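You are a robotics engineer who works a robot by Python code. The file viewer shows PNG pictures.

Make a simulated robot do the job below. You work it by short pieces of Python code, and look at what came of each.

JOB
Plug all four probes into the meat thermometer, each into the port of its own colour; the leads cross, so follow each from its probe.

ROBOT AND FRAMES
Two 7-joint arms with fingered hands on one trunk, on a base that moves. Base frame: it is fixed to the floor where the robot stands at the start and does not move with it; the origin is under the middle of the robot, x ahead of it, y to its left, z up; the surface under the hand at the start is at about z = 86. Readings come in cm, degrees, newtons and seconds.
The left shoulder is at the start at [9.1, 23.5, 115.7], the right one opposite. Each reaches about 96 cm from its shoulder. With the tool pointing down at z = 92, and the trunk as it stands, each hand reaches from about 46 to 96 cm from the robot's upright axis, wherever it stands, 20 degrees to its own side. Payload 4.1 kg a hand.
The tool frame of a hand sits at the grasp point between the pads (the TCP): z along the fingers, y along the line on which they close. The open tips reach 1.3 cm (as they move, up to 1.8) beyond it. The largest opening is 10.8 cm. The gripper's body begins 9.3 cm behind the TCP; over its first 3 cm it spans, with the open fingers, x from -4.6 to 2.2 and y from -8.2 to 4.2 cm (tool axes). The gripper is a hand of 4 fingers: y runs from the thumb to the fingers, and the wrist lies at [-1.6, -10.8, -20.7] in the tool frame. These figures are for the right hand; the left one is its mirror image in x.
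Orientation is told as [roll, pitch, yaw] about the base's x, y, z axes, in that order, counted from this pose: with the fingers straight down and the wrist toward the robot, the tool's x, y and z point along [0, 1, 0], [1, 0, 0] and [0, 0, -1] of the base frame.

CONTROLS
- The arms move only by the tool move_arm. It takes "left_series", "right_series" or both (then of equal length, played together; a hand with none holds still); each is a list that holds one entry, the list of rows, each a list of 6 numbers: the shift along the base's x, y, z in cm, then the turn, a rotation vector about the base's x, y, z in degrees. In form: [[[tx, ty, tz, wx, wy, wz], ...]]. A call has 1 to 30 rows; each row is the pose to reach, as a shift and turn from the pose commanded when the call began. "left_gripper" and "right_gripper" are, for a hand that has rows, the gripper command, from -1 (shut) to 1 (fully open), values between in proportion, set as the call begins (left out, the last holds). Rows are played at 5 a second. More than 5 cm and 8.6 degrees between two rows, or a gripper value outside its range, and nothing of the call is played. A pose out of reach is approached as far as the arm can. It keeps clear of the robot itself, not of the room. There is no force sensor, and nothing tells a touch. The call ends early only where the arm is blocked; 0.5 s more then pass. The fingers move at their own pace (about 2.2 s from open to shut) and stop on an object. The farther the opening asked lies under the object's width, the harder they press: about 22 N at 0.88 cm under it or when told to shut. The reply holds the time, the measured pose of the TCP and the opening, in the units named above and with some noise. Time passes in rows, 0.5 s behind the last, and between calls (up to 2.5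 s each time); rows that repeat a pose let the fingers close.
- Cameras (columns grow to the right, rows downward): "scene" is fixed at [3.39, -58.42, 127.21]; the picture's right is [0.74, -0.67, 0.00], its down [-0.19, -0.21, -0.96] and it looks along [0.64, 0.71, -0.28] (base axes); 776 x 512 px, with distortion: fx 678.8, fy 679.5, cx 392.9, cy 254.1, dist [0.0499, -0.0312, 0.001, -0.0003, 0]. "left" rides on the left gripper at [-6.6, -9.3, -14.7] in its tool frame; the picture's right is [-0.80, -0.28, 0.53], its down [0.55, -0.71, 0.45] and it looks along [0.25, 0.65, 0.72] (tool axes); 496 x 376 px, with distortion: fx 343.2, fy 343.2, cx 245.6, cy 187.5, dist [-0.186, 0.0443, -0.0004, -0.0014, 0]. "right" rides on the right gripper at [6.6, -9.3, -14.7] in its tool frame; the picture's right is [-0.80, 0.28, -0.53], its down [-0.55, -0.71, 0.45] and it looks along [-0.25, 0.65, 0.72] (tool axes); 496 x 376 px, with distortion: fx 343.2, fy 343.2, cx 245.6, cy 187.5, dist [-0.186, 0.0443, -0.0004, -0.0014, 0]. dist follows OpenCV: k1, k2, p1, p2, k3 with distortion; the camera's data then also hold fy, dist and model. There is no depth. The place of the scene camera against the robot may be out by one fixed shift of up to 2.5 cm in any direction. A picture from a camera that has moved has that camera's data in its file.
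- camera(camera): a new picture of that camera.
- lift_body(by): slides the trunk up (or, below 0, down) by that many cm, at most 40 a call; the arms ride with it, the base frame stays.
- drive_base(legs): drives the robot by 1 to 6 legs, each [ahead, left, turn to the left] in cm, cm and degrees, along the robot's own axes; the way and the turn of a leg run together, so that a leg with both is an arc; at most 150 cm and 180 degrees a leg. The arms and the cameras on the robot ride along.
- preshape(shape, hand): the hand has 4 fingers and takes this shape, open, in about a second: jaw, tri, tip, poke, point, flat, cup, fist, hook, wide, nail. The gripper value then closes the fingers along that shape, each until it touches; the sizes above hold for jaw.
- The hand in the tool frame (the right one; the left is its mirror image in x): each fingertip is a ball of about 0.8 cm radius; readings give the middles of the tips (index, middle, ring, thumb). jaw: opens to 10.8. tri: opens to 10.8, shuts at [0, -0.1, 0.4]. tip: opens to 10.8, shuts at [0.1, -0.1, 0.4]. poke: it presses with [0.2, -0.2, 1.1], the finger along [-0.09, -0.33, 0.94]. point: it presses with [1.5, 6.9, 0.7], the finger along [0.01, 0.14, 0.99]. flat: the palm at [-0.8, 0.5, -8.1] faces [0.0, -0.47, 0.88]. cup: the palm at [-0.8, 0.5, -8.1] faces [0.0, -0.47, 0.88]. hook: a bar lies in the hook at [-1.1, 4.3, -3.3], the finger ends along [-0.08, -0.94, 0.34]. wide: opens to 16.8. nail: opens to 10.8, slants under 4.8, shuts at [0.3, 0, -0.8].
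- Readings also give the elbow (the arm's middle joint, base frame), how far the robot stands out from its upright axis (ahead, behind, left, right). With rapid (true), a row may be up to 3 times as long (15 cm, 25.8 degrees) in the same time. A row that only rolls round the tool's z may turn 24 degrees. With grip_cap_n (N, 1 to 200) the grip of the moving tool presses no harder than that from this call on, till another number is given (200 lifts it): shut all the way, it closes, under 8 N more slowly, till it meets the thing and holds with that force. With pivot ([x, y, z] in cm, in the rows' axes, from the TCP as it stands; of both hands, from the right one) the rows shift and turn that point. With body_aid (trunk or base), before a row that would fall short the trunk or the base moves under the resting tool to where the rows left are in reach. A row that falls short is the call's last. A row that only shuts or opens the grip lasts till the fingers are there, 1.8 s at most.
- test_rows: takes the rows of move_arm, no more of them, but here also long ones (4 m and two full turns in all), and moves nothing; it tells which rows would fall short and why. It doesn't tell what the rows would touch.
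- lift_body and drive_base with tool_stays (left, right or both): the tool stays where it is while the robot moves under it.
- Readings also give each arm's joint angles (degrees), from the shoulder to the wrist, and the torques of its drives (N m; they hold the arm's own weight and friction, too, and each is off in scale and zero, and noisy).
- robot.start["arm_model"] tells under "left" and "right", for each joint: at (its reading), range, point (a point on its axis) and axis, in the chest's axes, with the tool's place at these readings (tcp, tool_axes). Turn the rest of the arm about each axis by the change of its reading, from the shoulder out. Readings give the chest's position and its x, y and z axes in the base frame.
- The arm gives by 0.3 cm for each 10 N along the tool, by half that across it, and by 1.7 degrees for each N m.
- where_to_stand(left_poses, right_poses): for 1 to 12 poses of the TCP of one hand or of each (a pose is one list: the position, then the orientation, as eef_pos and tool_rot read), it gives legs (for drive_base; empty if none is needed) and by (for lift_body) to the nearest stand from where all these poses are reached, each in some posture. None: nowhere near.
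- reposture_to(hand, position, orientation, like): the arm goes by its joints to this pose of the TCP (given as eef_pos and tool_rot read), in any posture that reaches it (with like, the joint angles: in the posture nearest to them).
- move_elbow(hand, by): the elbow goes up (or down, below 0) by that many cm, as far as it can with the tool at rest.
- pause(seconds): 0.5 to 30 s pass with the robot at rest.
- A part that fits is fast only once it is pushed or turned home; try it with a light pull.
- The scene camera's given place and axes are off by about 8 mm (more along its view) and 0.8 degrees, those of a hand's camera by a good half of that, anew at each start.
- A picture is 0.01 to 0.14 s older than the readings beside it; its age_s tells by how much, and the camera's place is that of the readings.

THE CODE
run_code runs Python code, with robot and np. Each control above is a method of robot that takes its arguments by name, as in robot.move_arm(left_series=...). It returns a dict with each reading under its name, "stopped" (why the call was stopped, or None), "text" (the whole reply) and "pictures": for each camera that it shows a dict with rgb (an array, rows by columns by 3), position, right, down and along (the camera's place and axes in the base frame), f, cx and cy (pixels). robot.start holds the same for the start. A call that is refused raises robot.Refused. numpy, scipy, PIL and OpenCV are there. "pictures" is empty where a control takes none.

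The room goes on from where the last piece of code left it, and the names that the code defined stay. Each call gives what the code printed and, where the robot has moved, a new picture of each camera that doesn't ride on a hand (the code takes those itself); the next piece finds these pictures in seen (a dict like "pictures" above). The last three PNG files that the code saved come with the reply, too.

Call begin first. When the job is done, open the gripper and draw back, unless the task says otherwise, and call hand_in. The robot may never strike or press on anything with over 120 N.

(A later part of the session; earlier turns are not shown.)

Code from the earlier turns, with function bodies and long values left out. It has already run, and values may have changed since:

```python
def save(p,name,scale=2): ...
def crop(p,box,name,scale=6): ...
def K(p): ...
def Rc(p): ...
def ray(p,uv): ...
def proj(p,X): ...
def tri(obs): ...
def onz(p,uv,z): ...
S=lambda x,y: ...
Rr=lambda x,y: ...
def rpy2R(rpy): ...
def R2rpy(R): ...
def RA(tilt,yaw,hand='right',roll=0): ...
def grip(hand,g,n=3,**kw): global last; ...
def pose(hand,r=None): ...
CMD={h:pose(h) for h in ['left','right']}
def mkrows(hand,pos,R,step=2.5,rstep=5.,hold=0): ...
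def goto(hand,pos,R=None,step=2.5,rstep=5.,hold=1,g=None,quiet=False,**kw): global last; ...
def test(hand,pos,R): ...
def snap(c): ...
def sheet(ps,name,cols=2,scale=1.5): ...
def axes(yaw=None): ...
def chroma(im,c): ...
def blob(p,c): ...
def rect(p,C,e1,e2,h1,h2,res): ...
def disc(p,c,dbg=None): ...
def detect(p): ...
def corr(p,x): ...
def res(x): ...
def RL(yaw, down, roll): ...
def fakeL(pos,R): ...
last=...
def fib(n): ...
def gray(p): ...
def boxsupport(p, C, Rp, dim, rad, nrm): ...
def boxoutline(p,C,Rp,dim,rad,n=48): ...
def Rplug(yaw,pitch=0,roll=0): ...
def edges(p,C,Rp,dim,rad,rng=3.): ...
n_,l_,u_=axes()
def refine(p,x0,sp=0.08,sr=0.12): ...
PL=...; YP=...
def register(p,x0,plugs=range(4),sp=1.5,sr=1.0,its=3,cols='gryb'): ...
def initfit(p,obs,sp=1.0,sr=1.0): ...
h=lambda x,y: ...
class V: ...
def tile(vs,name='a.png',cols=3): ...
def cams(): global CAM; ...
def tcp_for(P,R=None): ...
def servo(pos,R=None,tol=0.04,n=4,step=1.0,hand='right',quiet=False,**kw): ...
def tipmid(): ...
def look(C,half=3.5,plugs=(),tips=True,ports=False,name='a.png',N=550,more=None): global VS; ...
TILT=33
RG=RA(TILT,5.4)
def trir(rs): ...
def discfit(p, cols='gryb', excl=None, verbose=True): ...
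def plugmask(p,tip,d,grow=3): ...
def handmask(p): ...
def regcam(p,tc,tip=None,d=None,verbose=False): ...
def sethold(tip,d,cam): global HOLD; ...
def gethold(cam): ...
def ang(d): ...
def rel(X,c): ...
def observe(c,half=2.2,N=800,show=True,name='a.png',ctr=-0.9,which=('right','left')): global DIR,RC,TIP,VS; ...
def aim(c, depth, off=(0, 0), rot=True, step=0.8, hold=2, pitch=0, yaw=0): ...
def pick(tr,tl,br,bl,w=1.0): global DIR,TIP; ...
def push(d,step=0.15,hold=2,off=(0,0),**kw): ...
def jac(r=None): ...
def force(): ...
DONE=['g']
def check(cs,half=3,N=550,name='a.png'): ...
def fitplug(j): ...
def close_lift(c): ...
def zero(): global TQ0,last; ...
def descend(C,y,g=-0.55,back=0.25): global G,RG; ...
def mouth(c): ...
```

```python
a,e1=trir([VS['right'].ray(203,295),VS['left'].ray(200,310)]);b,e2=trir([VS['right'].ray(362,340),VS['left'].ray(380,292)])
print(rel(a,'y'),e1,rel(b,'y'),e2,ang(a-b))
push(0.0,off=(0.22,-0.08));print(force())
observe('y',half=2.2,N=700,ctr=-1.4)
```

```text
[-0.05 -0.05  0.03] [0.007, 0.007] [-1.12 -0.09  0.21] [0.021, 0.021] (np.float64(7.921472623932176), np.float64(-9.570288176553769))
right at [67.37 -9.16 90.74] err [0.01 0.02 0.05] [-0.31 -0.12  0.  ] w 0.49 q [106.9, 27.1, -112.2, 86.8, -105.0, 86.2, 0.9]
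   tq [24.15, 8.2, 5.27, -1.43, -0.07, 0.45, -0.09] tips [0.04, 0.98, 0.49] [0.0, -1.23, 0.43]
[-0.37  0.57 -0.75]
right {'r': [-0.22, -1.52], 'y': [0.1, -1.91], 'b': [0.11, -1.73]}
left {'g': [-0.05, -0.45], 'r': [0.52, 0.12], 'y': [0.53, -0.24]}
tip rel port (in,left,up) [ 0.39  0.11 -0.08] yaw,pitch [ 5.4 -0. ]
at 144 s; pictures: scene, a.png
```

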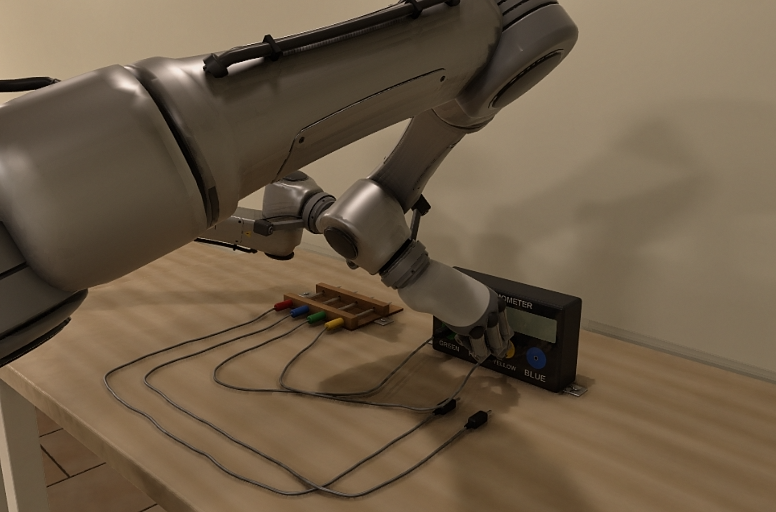

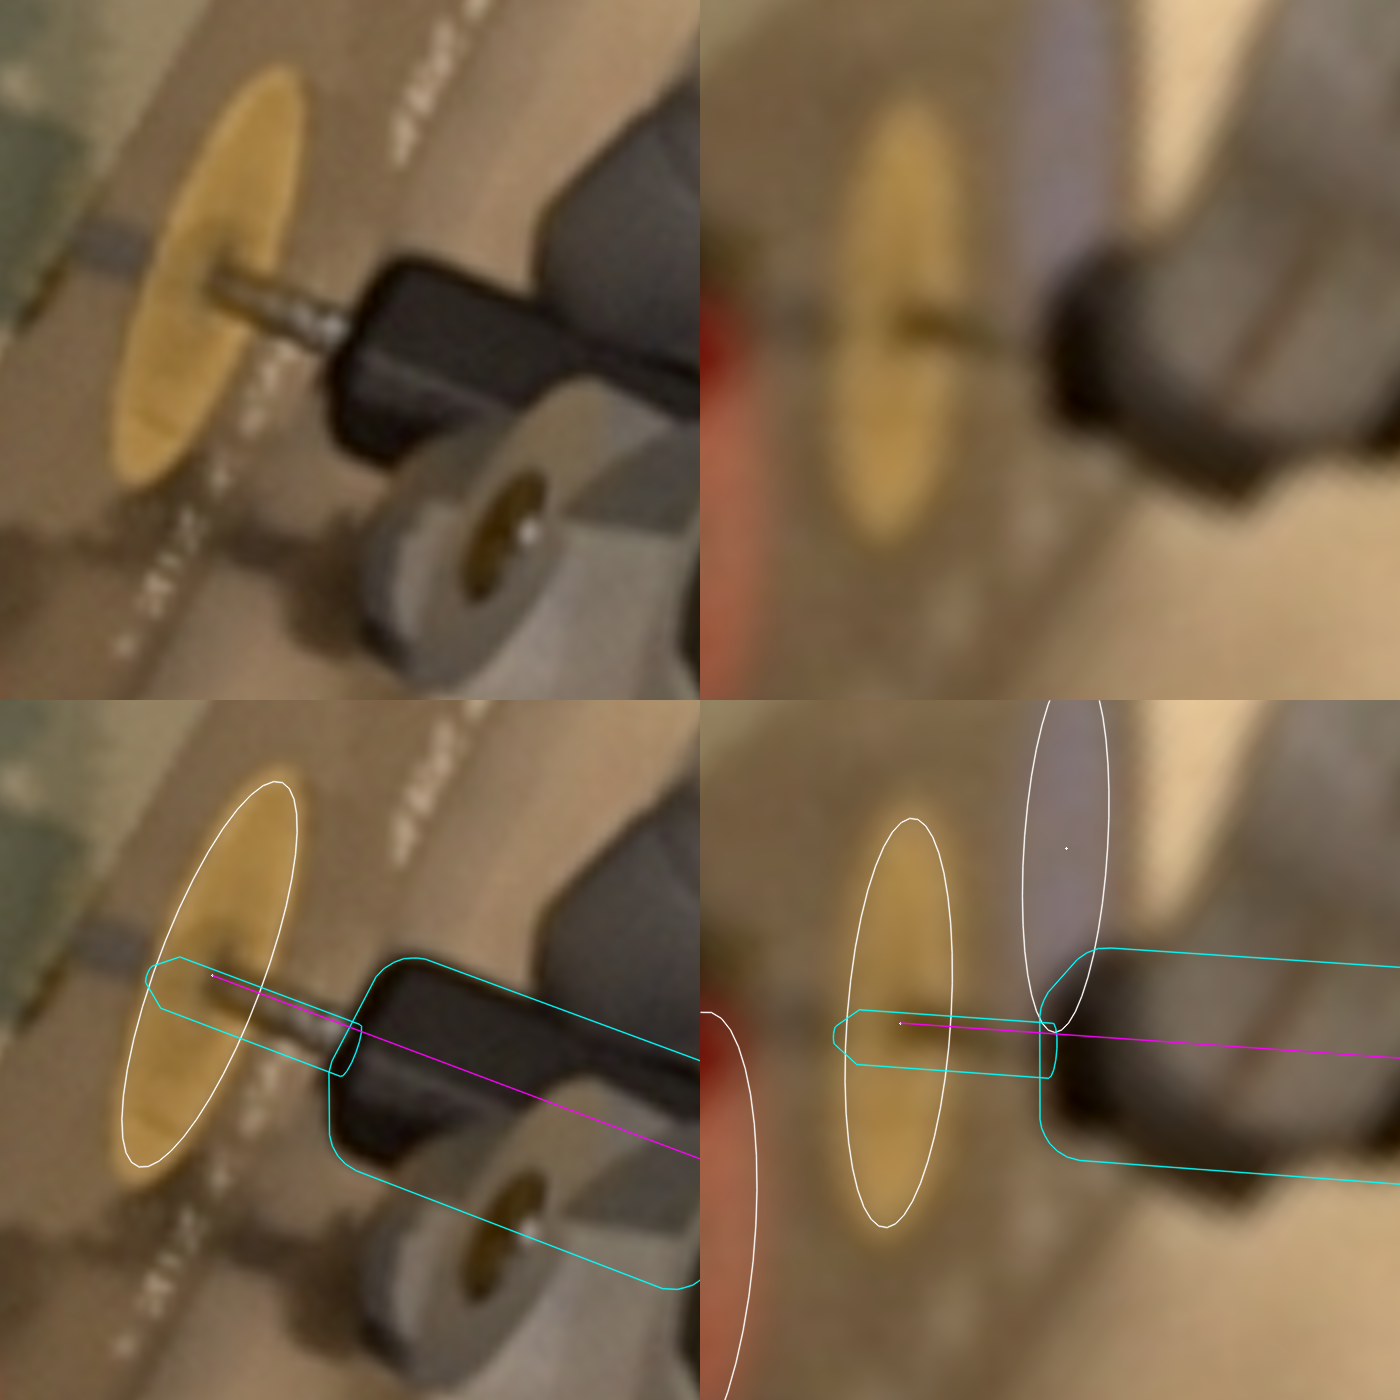

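```python
def drive(c,upto,fmax=14,st=0.22,nmax=8):
    ims=[]
    for i in range(nmax):
        e=rel(TIP,c)
        push(st,off=tuple(np.clip(-0.5*e[1:],-0.08,0.08)),hold=1,quiet=True);F=force()
        observe(c,half=2.0,N=400,ctr=-1.5,name='t.png');print('F',F,'w',last['right_gripper_width'])
        ims.append({'rgb':np.vstack([VS['right'].im,VS['left'].im])})
        if rel(TIP,c)[0]>upto or F[0]>fmax or np.hypot(*rel(TIP,c)[1:])>0.3: break
    sheet(ims[-4:],'a.png',len(ims[-4:]),1)
    import os;os.remove('t.png')
drive('y',0.95)
```

```text
tq [24.99, 9.85, 4.94, -2.39, -0.83, 0.34, 0.01] tips [0.04, 0.98, 0.49] [0.0, -1.23, 0.43]
right {'r': [-1.36, 0.95], 'y': [-0.65, -0.39], 'b': [-0.54, -0.9]}
left {'r': [0.44, 0.12], 'y': [0.62, 0.01]}
tip rel port (in,left,up) [ 0.46  0.08 -0.03] yaw,pitch [ 5.4 -0. ]
F [ 3.09 -0.17 -0.8 ] w 0.4
   tq [25.15, 8.6, 5.21, -2.61, -0.68, 0.3, -0.03] tips [0.19, 0.97, 0.46] [-0.04, -1.2, 0.26]
right {'r': [1.06, -0.36], 'y': [1.19, -0.38], 'b': [1.23, -0.97]}
left {'r': [0.41, 0.08], 'y': [0.75, 0.01]}
tip rel port (in,left,up) [ 0.73  0.06 -0.03] yaw,pitch [ 5.5 -0.1]
F [ 2.5   0.44 -0.49] w 0.37
   tq [24.8, 10.21, 4.78, -3.25, -1.23, 0.2, 0.04] tips [0.19, 0.97, 0.46] [-0.04, -1.2, 0.26]
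right {'r': [-0.92, -1.59], 'y': [-0.54, -1.35], 'b': [-0.46, -1.97]}
left {'g': [-0.11, 0.36], 'r': [0.41, 0.5], 'y': [0.99, 0.49]}
tip rel port (in,left,up) [0.83 0.02 0.04] yaw,pitch [ 5.6 -0.1]
F [ 5.35 -0.59 -1.55] w 0.37
   tq [26.1, 10.73, 4.8, -3.74, -1.81, -0.01, 0.19] tips [0.19, 0.97, 0.46] [-0.04, -1.2, 0.26]
right {'r': [-2.5, 0.65], 'y': [-1.91, 1.05], 'b': [-1.57, -0.22]}
left {'g': [-0.17, 0.41]}
tip rel port (in,left,up) [ 1.02  0.03 -0.01] yaw,pitch [ 5.5 -0.3]
F [ 7.87 -0.3  -0.85] w 0.38
at 147 s; pictures: scene, a.png
```

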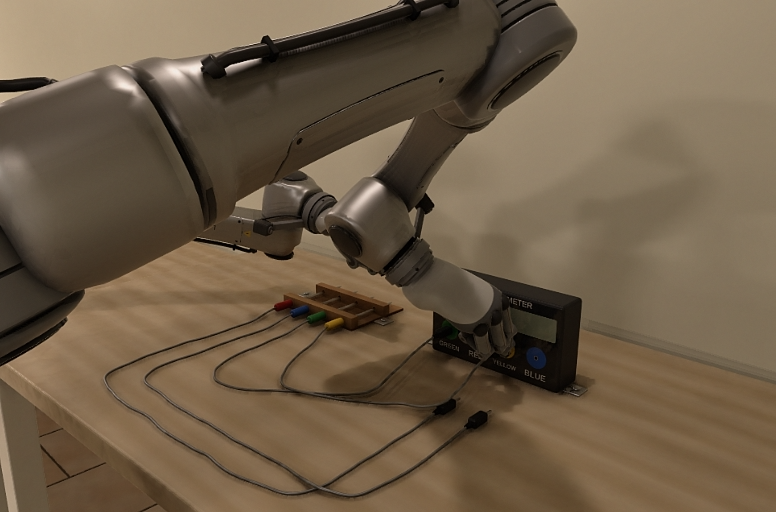

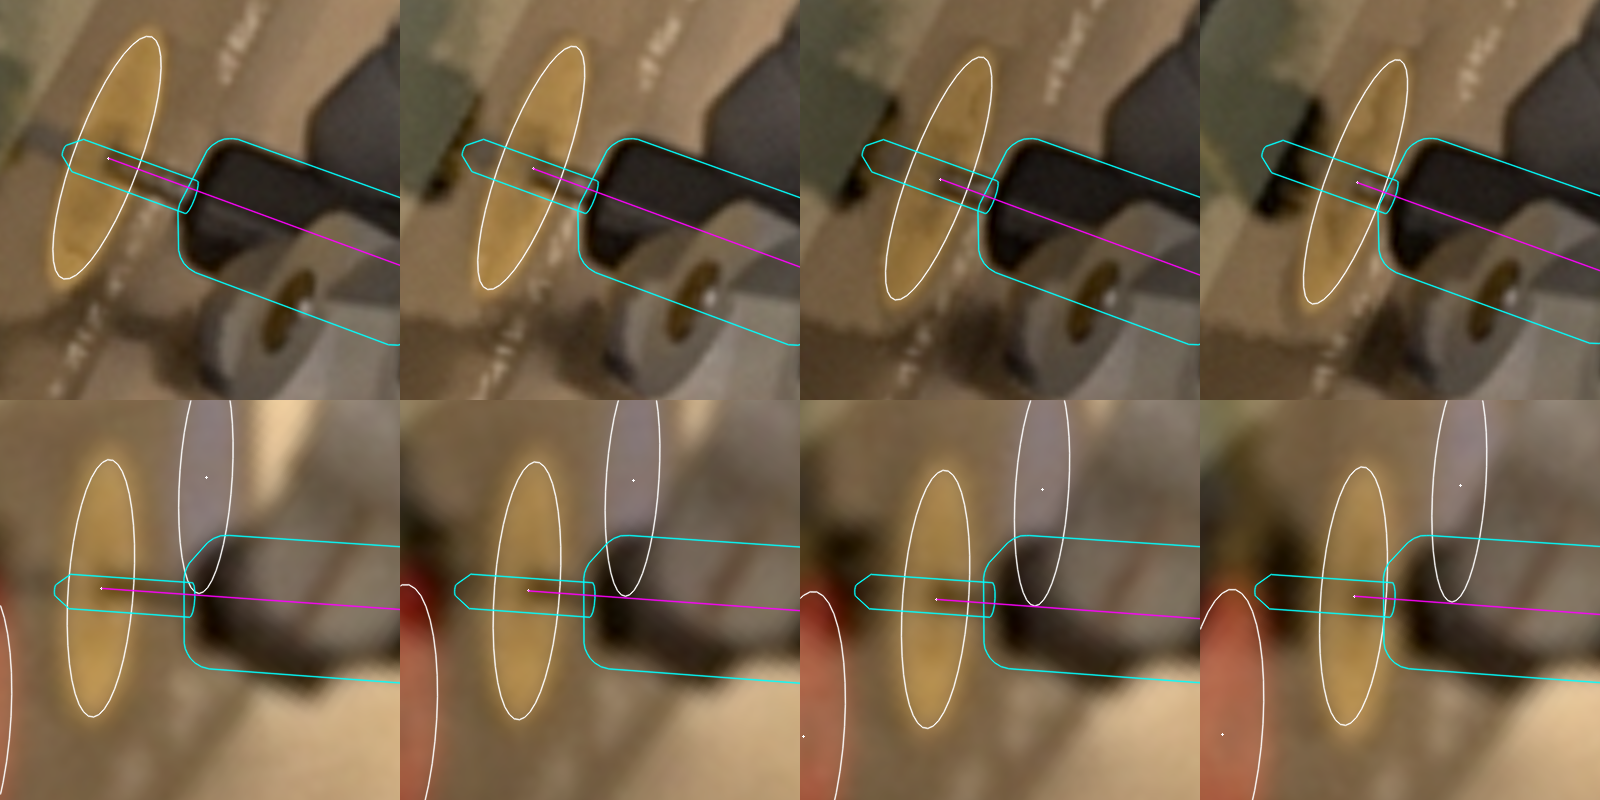

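```python
drive('y',1.7,fmax=14.5,st=0.2,nmax=6)
```

```text
tq [25.83, 10.76, 4.82, -5.23, -2.43, -0.21, 0.21] tips [0.08, 0.91, 0.52] [-0.04, -1.2, 0.26]
right {'r': [-3.61, 2.39], 'y': [-2.82, 2.94], 'b': [-2.26, 0.64]}
left {'g': [-0.04, 0.46]}
tip rel port (in,left,up) [1.11 0.02 0.03] yaw,pitch [ 5.5 -0.2]
F [11.19 -0.74 -1.65] w 0.38
   tq [25.32, 9.49, 4.78, -4.14, -1.8, -0.27, 0.12] tips [0.08, 0.91, 0.52] [-0.04, -1.2, 0.26]
right {'r': [-1.14, -0.98], 'b': [-0.42, -2.37]}
left {'g': [0.02, 0.4]}
tip rel port (in,left,up) [ 1.43  0.03 -0.12] yaw,pitch [ 5.5 -0.2]
F [ 8.71  0.08 -2.37] w 0.38
   tq [26.15, 9.38, 5.38, -4.52, -2.02, -0.41, 0.13] tips [0.08, 0.91, 0.52] [-0.04, -1.2, 0.26]
right {'r': [-0.53, 1.3], 'b': [0.04, -0.47]}
left {'g': [0.09, 0.46]}
tip rel port (in,left,up) [ 1.5   0.03 -0.08] yaw,pitch [ 5.4 -0.2]
F [ 9.5   0.91 -1.41] w 0.38
   tq [28.43, 12.57, 5.33, -6.86, -3.37, -0.47, 0.36] tips [0.08, 0.91, 0.52] [-0.04, -1.2, 0.26]
right {'r': [-0.46, -1.66], 'b': [-0.38, -1.7]}
left {'g': [0.12, 0.54]}
tip rel port (in,left,up) [ 1.55  0.01 -0.02] yaw,pitch [ 5.5 -0.4]
F [15.16 -0.3   0.5 ] w 0.38
at 151 s; pictures: scene, a.png
```

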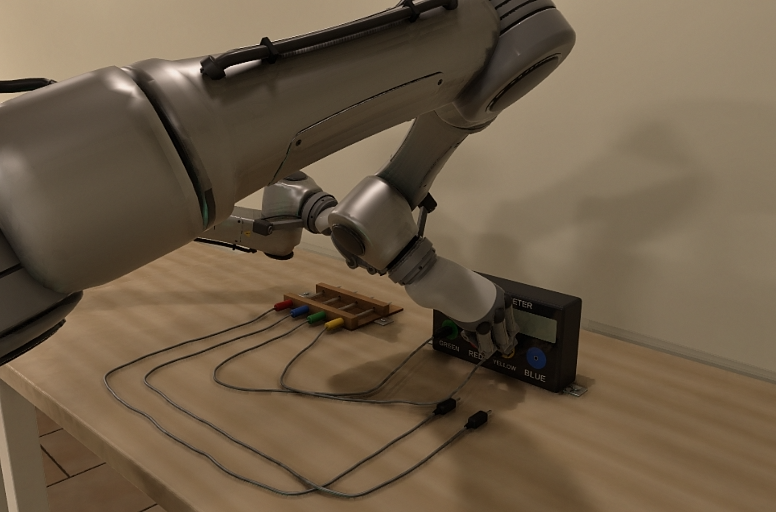

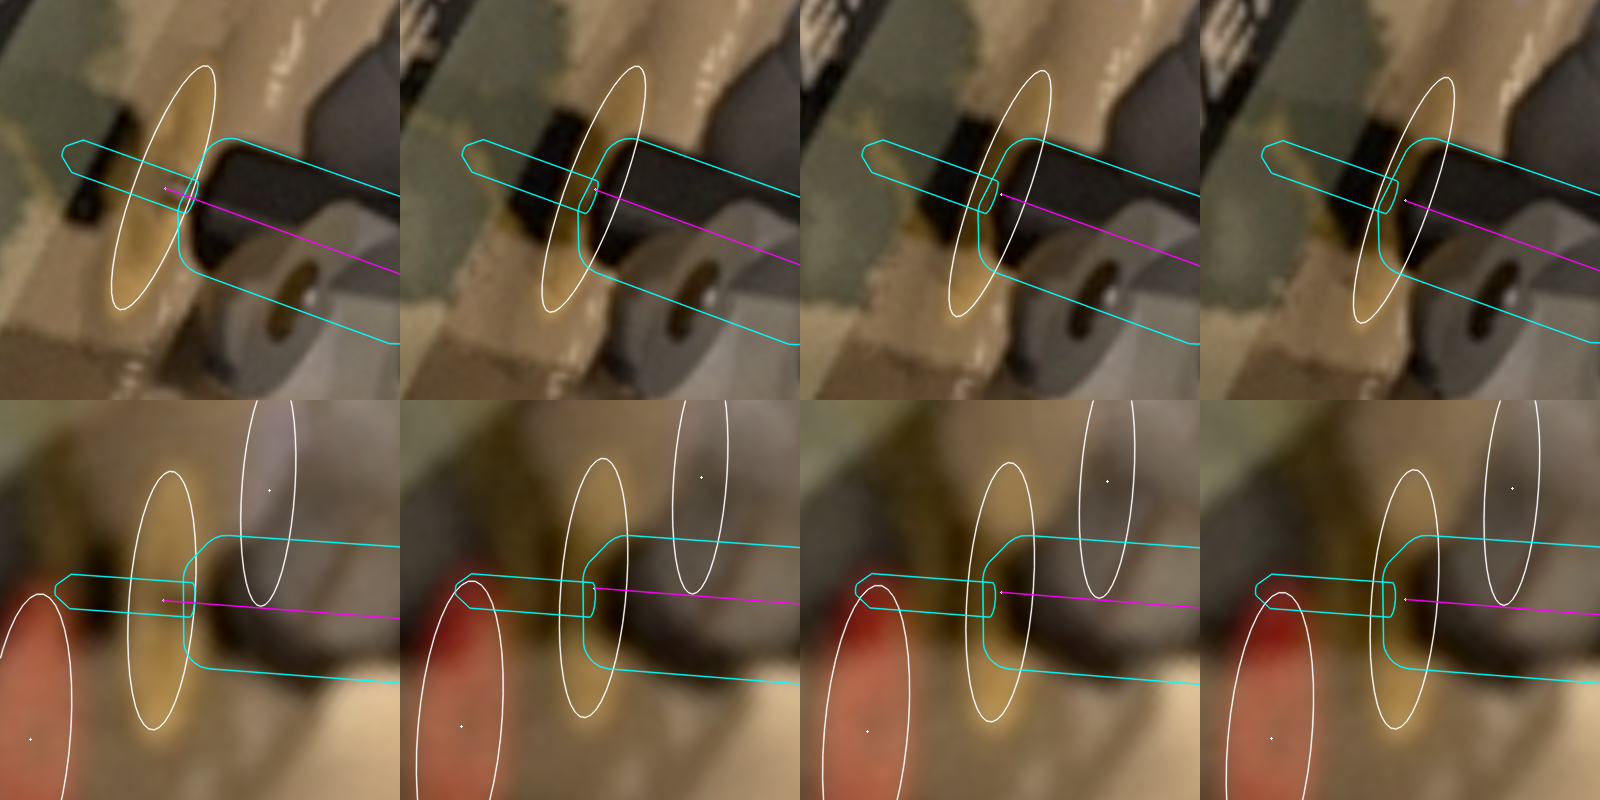

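```python
def tug(c):
    push(-0.45,step=0.2,quiet=True);print(force())
    for i in range(7):
        F=force()
        if F[0]<-1.3: break
        push(-0.1,hold=1,quiet=True);observe(c,half=1.8,N=500,ctr=-1.5,name='b.png');print('F',force())
        if rel(TIP,c)[0]<1.2: break
tug('y')
```

```text
tq [26.85, 10.86, 5.05, -4.62, -2.16, 0.19, 0.23] tips [0.08, 0.91, 0.52] [-0.04, -1.2, 0.26]
[ 8.69 -0.84  0.8 ]
   tq [25.59, 10.46, 4.82, -3.36, -1.27, 0.28, 0.09] tips [0.23, 1.01, 0.51] [-0.04, -1.2, 0.26]
right {'r': [-1.75, 0.82], 'b': [-0.73, -1.24]}
left {'g': [0.3, 0.49]}
tip rel port (in,left,up) [ 1.45  0.   -0.02] yaw,pitch [ 5.5 -0.2]
F [ 5.2  -0.6  -0.47]
   tq [25.05, 9.65, 4.66, -1.74, -0.27, 0.67, -0.01] tips [0.1, 0.91, 0.48] [-0.05, -1.32, 0.51]
right {'r': [-1.61, 0.21], 'y': [-0.41, 1.31], 'b': [-0.5, -1.62]}
left {'g': [0.17, 0.43]}
tip rel port (in,left,up) [ 1.44 -0.06  0.02] yaw,pitch [ 5.5 -0. ]
F [ 0.2  -0.54 -0.01]
   tq [24.78, 8.32, 5.09, -1.08, 0.2, 0.84, -0.05] tips [0.09, 1.02, 0.49] [-0.05, -1.32, 0.51]
right {'r': [-1.51, 0.38], 'b': [-0.58, -1.27]}
left {'g': [-0.38, 0.73]}
tip rel port (in,left,up) [ 1.41 -0.05 -0.02] yaw,pitch [ 5.4 -0. ]
F [-2.4   0.04  0.85]
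at 154 s; pictures: scene, b.png
```

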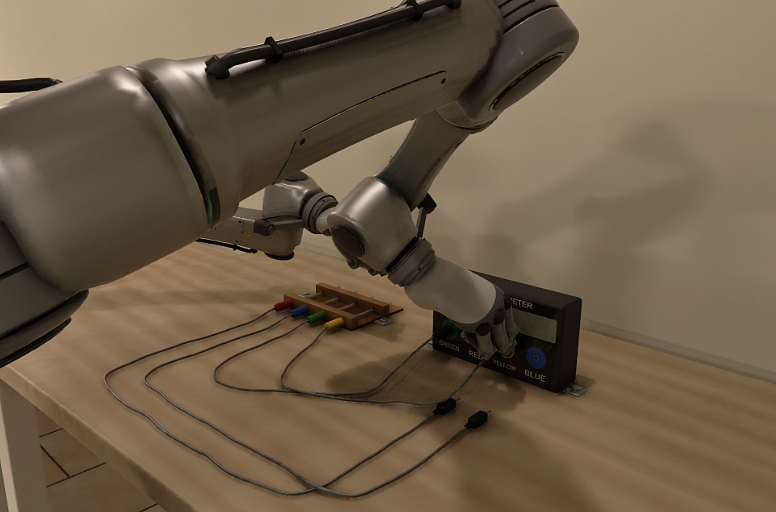

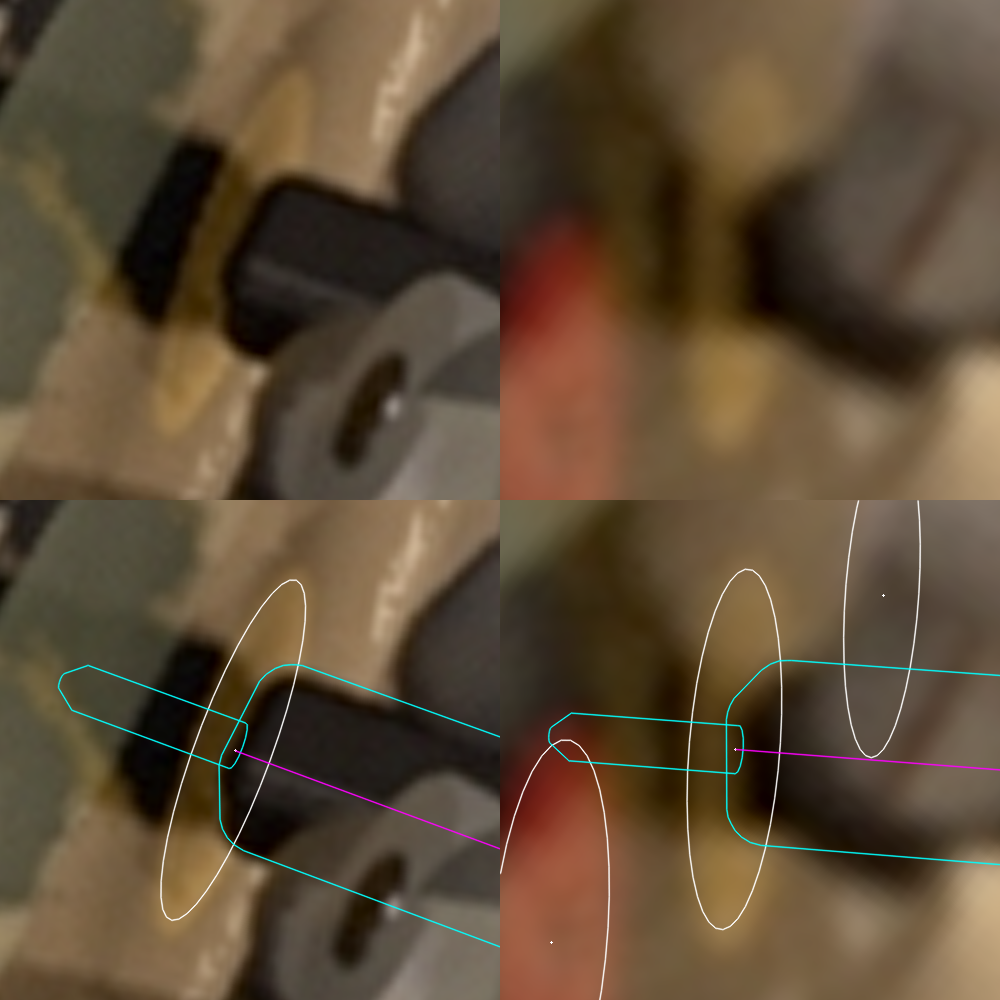

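```python
def release(c):
    push(0.35,quiet=True);print(force())
    push(-0.15,quiet=True);print(force())
    r=grip('right',-0.58,4);print(r['right_gripper_width'])
    goto('right',CMD['right'][0]-0.8*n_+[0,0,2.5],step=0.8,hold=0)
    goto('right',CMD['right'][0]-6*n_+[0,0,2.],step=1.5,hold=2)
    DONE.append(c)
release('y');check('y',name='b.png',N=450)
goto('right',tcp_for(PL[2]+[-3,-3,6]),RG,hold=2,g=-0.55)
C,y=fitplug(2);C4,y4=fitplug(3)
look(C+[-1,-1,0],half=6,plugs=[(C,Rplug(y)),(C4,Rplug(y4))])
```

```text
tq [25.17, 10.13, 4.21, -3.17, -0.82, 0.75, 0.05] tips [0.09, 0.8, 0.32] [-0.05, -1.32, 0.51]
[ 2.77 -1.84 -0.12]
   tq [26.0, 9.71, 4.93, -2.75, -0.85, 0.53, 0.05] tips [0.14, 0.86, 0.38] [-0.05, -1.32, 0.51]
[ 2.66 -0.37  0.71]
2.29
right at [67.71 -9.3  93.1 ] err [ 0.    0.04 -0.23] [-0.21 -0.12  0.  ] w 2.29 q [108.7, 28.9, -111.3, 87.2, -103.9, 87.0, -1.4]
right at [61.7  -9.73 95.28] err [-0.04  0.17 -0.05] [-0.21 -0.12  0.  ] w 2.29 q [113.0, 31.6, -111.0, 99.7, -101.2, 90.0, 6.6]
right {'r': [-1.47, 0.22], 'y': [-1.43, 0.01], 'b': [-1.14, -0.09]}
left {'g': [-0.44, 0.51]}
right at [ 54.78 -12.99  93.26] err [ 0.15 -0.1   0.11] [-0.11  0.09  0.2 ] w 2.34 q [112.6, 34.4, -112.3, 115.6, -104.9, 90.9, 17.6]
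right {'y': [-2.0, -1.79], 'b': [-1.33, -1.58]}
left {'g': [-0.46, 0.47]}
plug 2 was [57.88 -9.87 86.86] 5.5763433897104395 now [57.85 -9.9   5.25] {'right': 38, 'left': 38, 'scene': 48} 0.3180223976328165
right {'y': [-1.98, -1.8], 'b': [-1.31, -1.57]}
left {'g': [-0.48, 0.42]}
plug 3 was [ 58.3  -14.34  86.86] 5.220463544716582 now [ 58.28 -14.39   5.08] {'right': 44, 'left': 37, 'scene': 47} 0.265378402712102
at 163 s; pictures: scene, b.png, a.png
```

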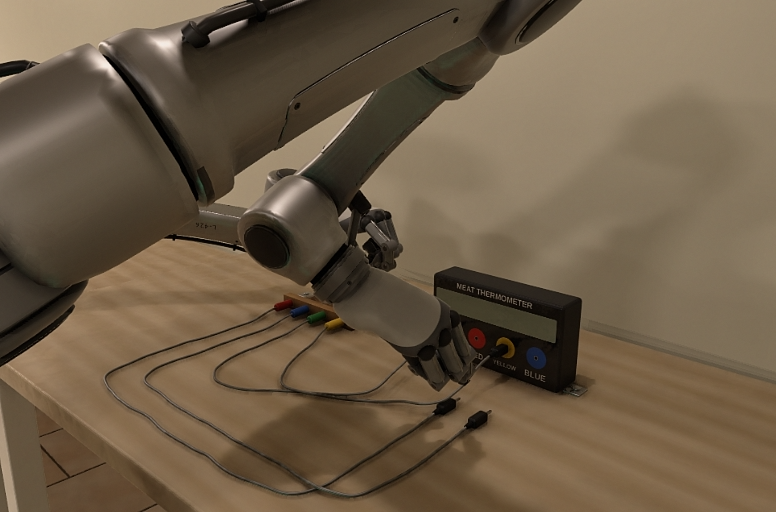

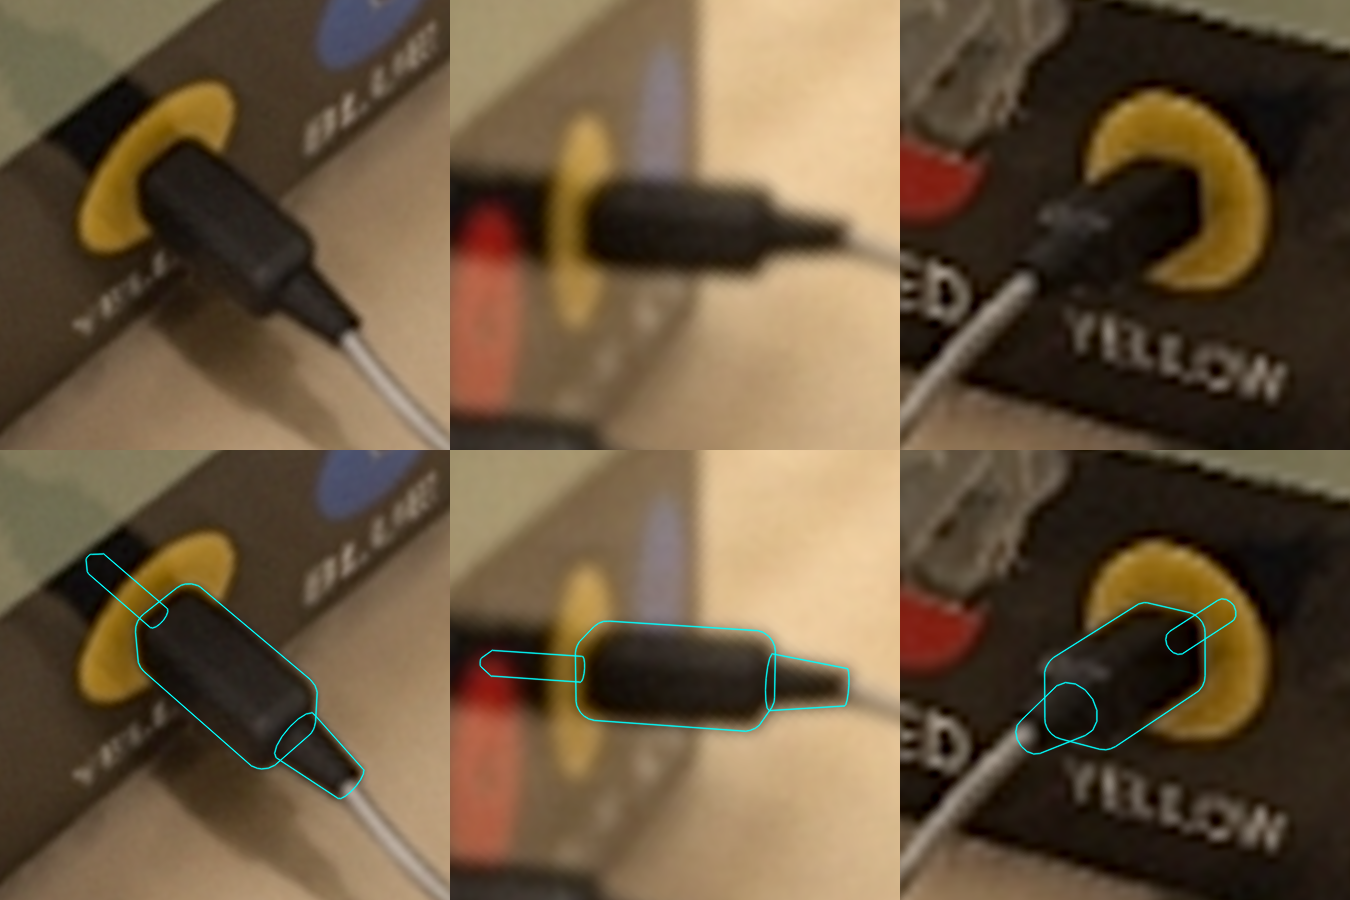

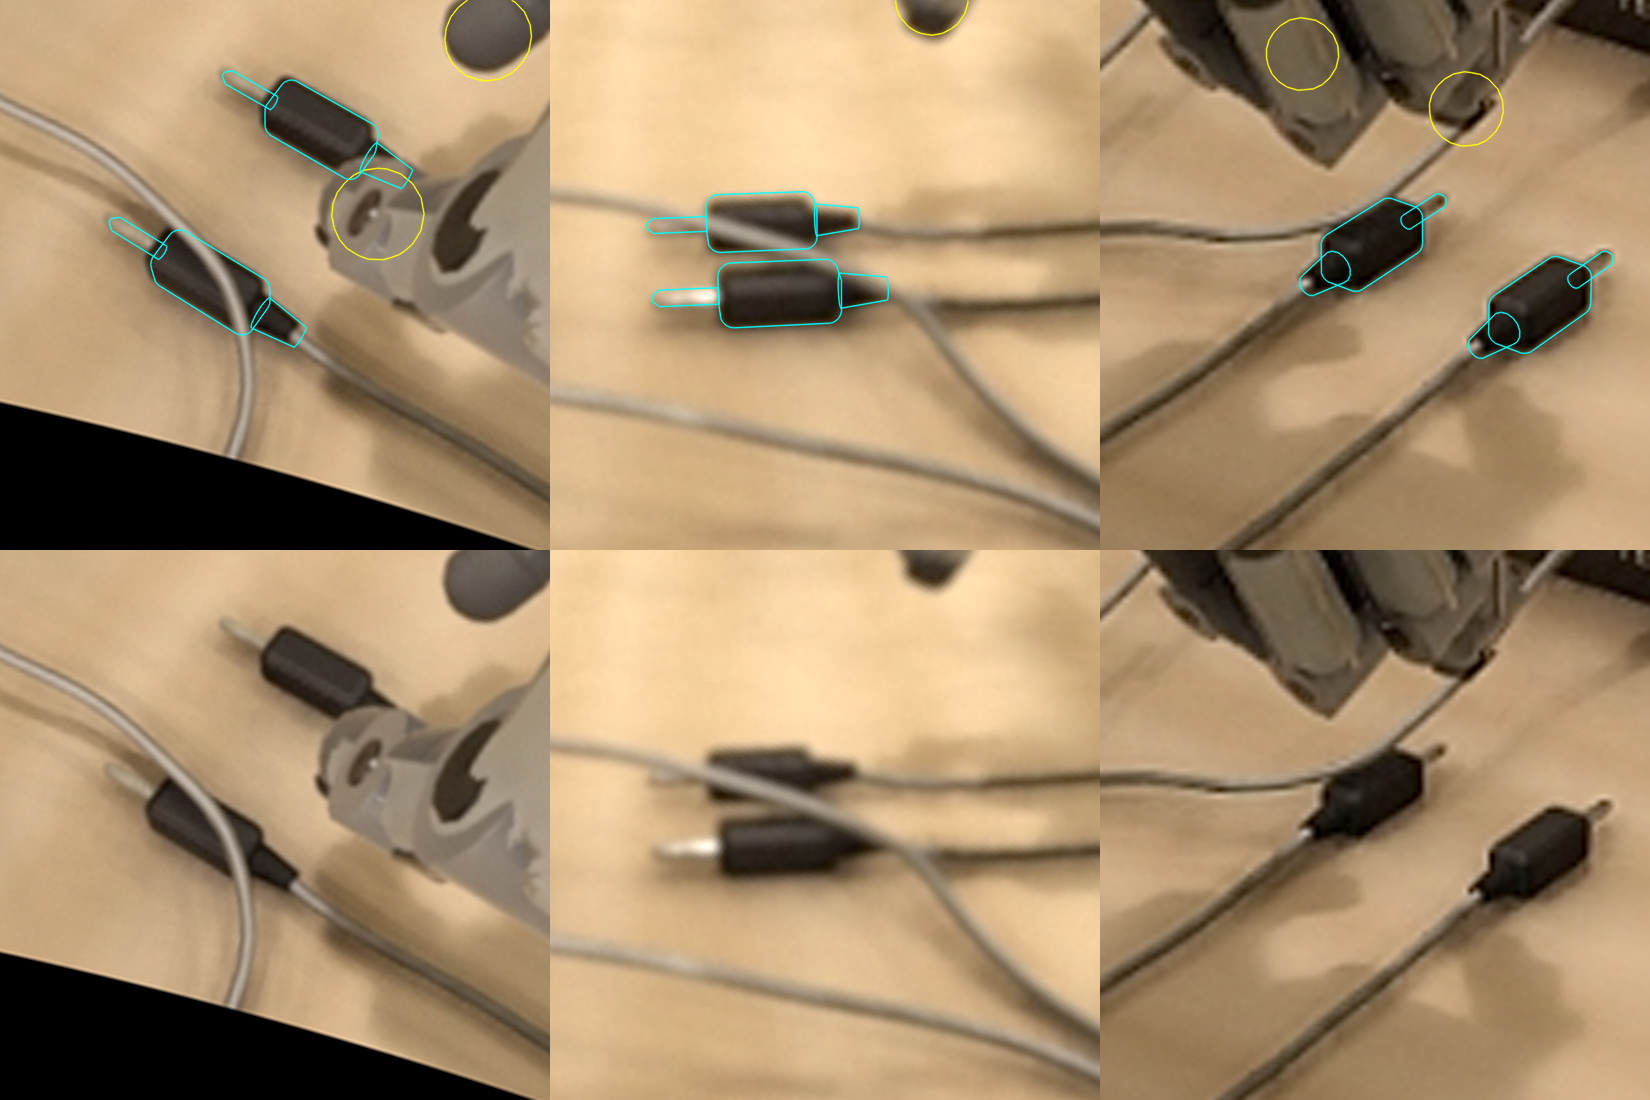

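```python
def curve3d(k1,pts1,k2,pts2):
    pts2=np.array(pts2,float);t=np.linspace(0,len(pts2)-1,400);d2=np.c_[np.interp(t,range(len(pts2)),pts2[:,0]),np.interp(t,range(len(pts2)),pts2[:,1])]
    out=[]
    for q in pts1:
        b=min((trir([VS[k1].ray(*q),VS[k2].ray(*w)]) for w in d2),key=lambda a:a[1][0]);out.append(b[0]);print(b[0],b[1])
    return np.array(out)
R1=[(20,110),(100,152),(170,220),(220,275),(243,330),(248,400),(235,455)]
Lp=[(0,196),(100,205),(200,235),(280,265),(360,295),(410,375),(500,455),(550,485)]
Sp=[(0,228),(100,233),(160,238),(200,234),(250,217),(300,186),(350,135),(420,45),(460,0)]
curve3d('right',R1,'left',Lp);print();curve3d('right',R1,'scene',Sp);
```

```text
[62.64 -9.76 89.17] [0.089, 0.089]
[ 60.95 -10.19  88.8 ] [0.001, 0.001]
[ 58.97 -10.06  88.29] [0.005, 0.005]
[57.51 -9.89 87.79] [0.004, 0.004]
[56.43 -9.3  87.57] [0.003, 0.003]
[55.41 -8.2  87.57] [0.008, 0.008]
[54.94 -7.2  87.34] [0.004, 0.004]

[62.57 -9.69 89.47] [0.002, 0.002]
[ 60.82 -10.11  89.08] [0.006, 0.006]
[ 59.   -10.08  88.24] [0.006, 0.006]
[57.51 -9.88 87.83] [0.0, 0.0]
[56.44 -9.31 87.53] [0.0, 0.0]
[55.43 -8.23 87.41] [0.003, 0.003]
[54.94 -7.2  87.33] [0.003, 0.003]
at 163 s; pictures: none, as the robot has not moved
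```

```python
PL[2]=C;YP[2]=y;PL[3]=C4;YP[3]=y4
RG=RA(TILT,5.3)
r=grip('right',-0.92,2,grip_cap_n=5);print(r['right_gripper_width'],r['right_fingertips'])
goto('right',tcp_for([61.3,-12.6,92]),RG,hold=1)
servo(tcp_for([61.3,-12.6,88.3]),n=2,step=0.8)
look([60,-10,88],half=5,name='b.png',N=450)
```

```text
0.51 [[0.08, 0.95, 0.37], [-0.95, -0.35, -5.07], [-2.77, -0.72, -5.98], [0.06, -0.95, 0.27]]
right at [ 61.16 -12.4   92.1 ] err [ 0.11  0.22 -0.19] [-0.2  -0.02  0.1 ] w 0.41 q [110.2, 33.8, -113.1, 104.2, -107.2, 87.7, 8.4]
servo 1 at [ 61.23 -12.49  88.53] miss [ 0.18  0.13 -0.06] [ 0.14 -0.39  0.1 ] cmd-meas [-0.07 -0.17  0.05] w 0.41
at 168 s; pictures: scene, b.png
```

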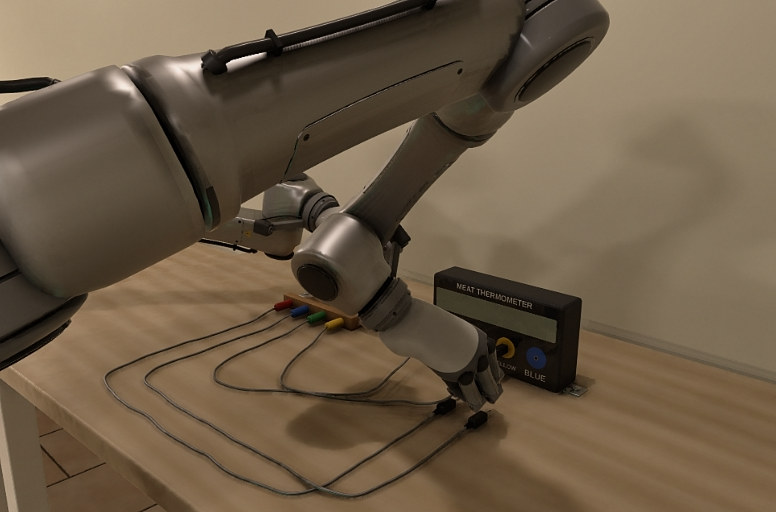

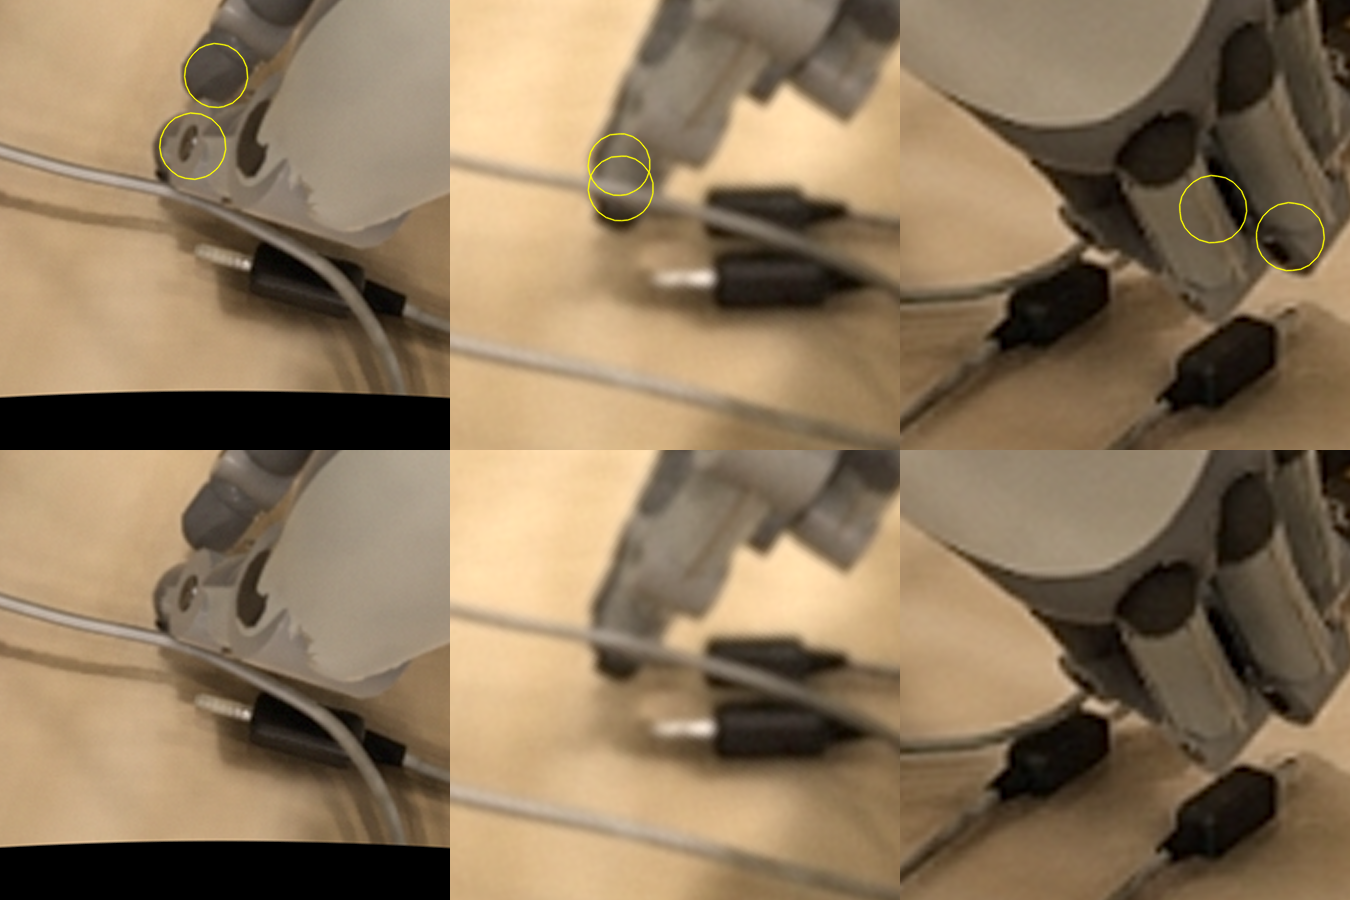

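```python
goto('right',tcp_for([61.2,-8.8,88.25]),RG,step=0.5,hold=1)
look([60,-8,88],half=6,name='b.png',N=450)
goto('right',tcp_for([60.0,-6.6,88.0]),RG,step=0.5,hold=1)
look([59,-7,88],half=6,name='a.png',N=450)
```

```text
right at [60.96 -8.64 88.32] err [ 0.01  0.18 -0.22] [-0.4  -0.04  0.  ] w 0.41 q [106.9, 26.4, -112.9, 98.9, -107.4, 88.2, 11.2]
right at [59.65 -6.7  88.32] err [-0.1  -0.08  0.03] [-0.3  -0.03  0.  ] w 0.41 q [107.1, 23.7, -111.7, 98.8, -106.1, 89.8, 13.1]
at 171 s; pictures: scene, b.png, a.png
```

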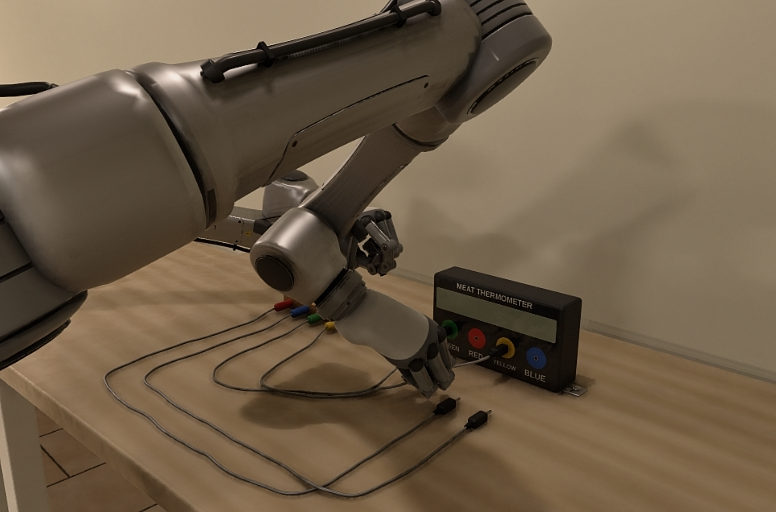

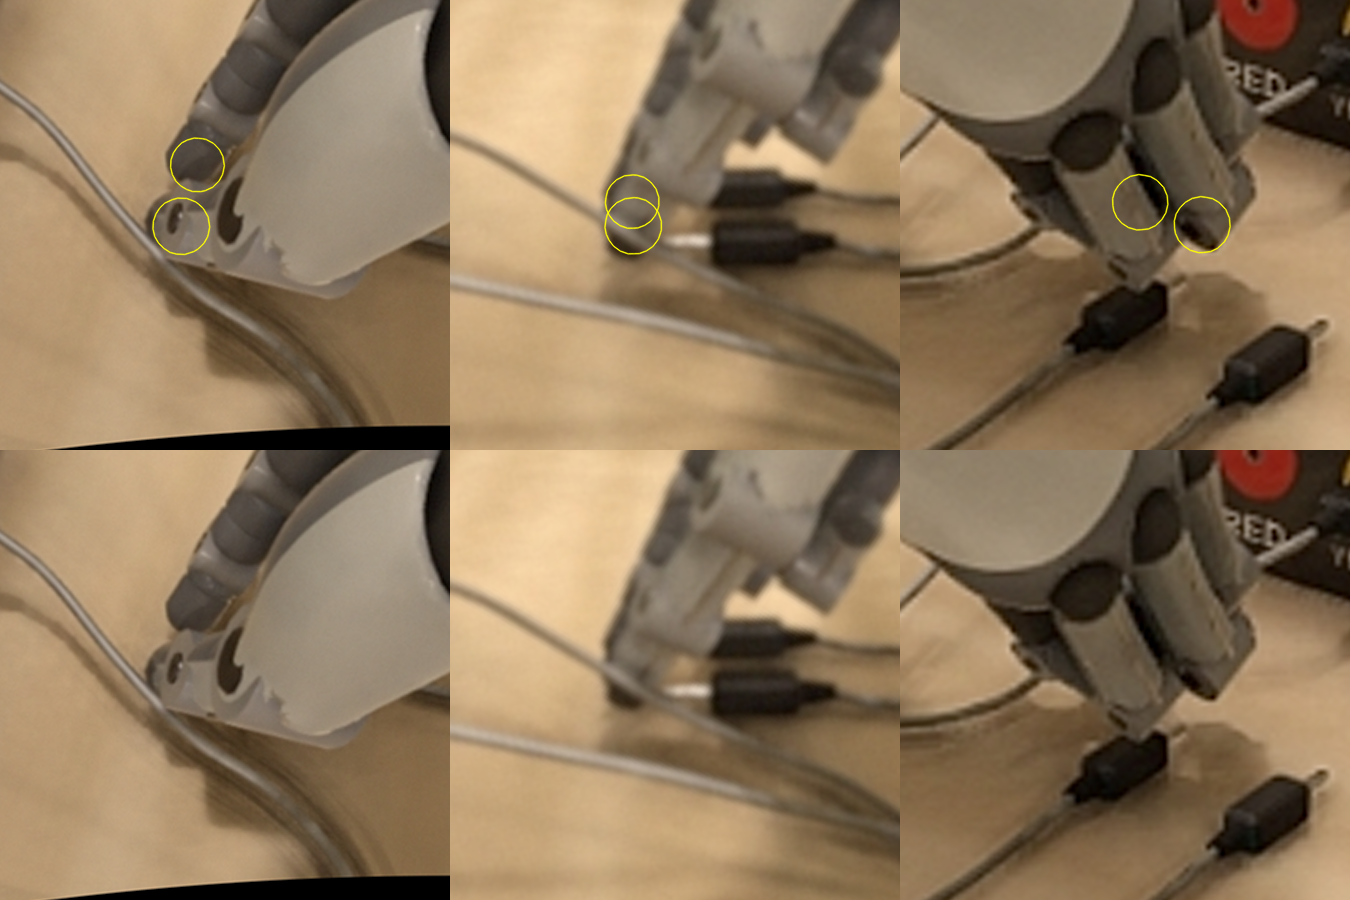

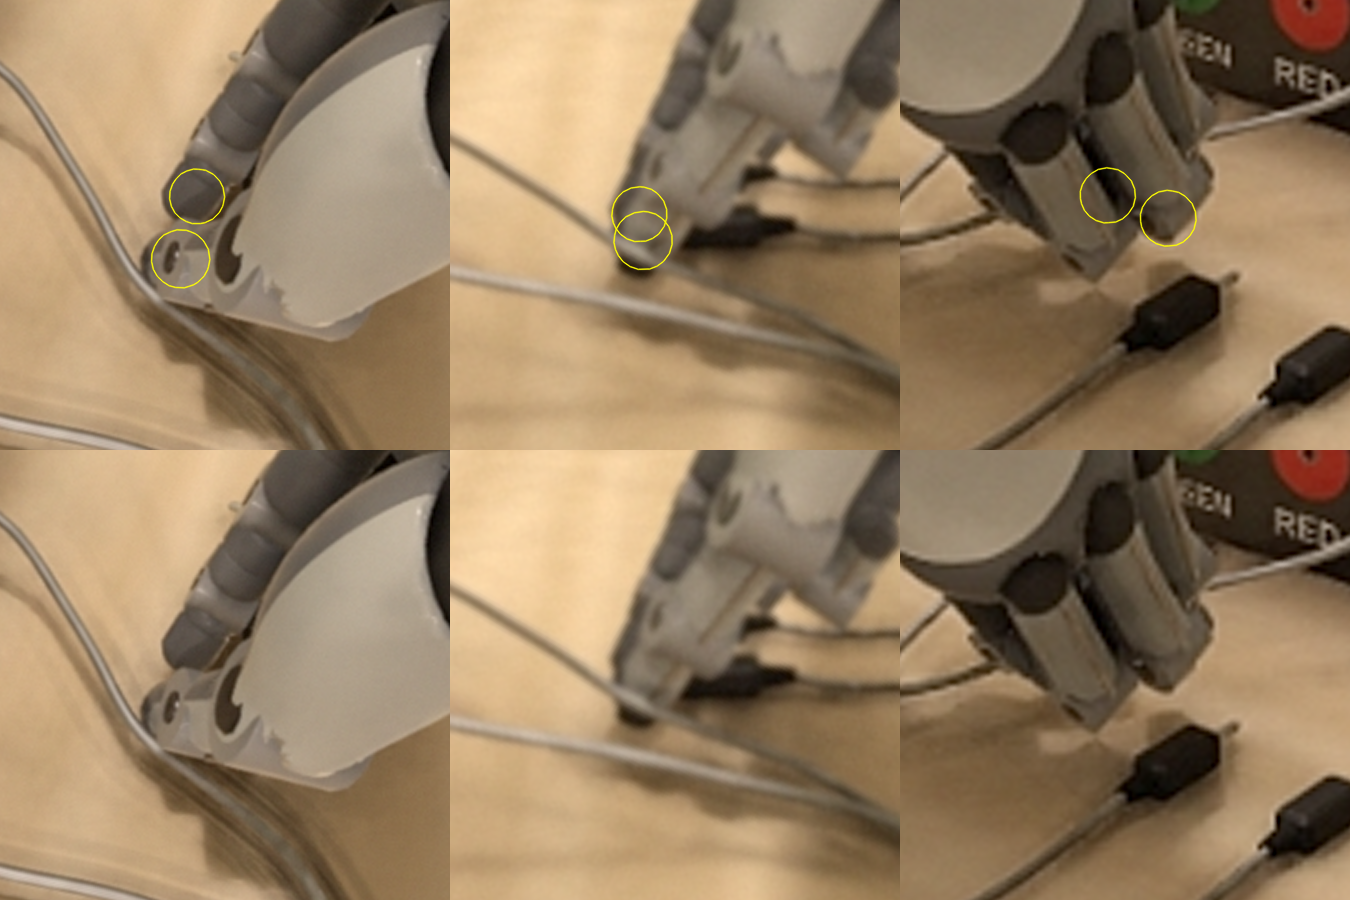

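```python
goto('right',tcp_for([59.0,-8.0,88.45]),RG,step=0.5,hold=0)
goto('right',tcp_for([57.7,-9.6,88.5]),RG,step=0.4,hold=3,g=-0.56)
look([58,-8,87.5],half=5,name='a.png',N=550,plugs=[(PL[2],Rplug(YP[2]))])
```

```text
right at [58.7  -8.01 88.78] err [-0.05  0.01  0.04] [-0.39 -0.14  0.1 ] w 0.41 q [107.5, 25.5, -112.0, 102.3, -106.5, 90.0, 14.8]
right at [57.28 -9.56 88.81] err [-0.17  0.06  0.02] [-0.4  -0.04  0.2 ] w 2.19 q [107.7, 27.2, -112.5, 106.0, -107.0, 90.3, 16.8]
at 175 s; pictures: scene, a.png
```

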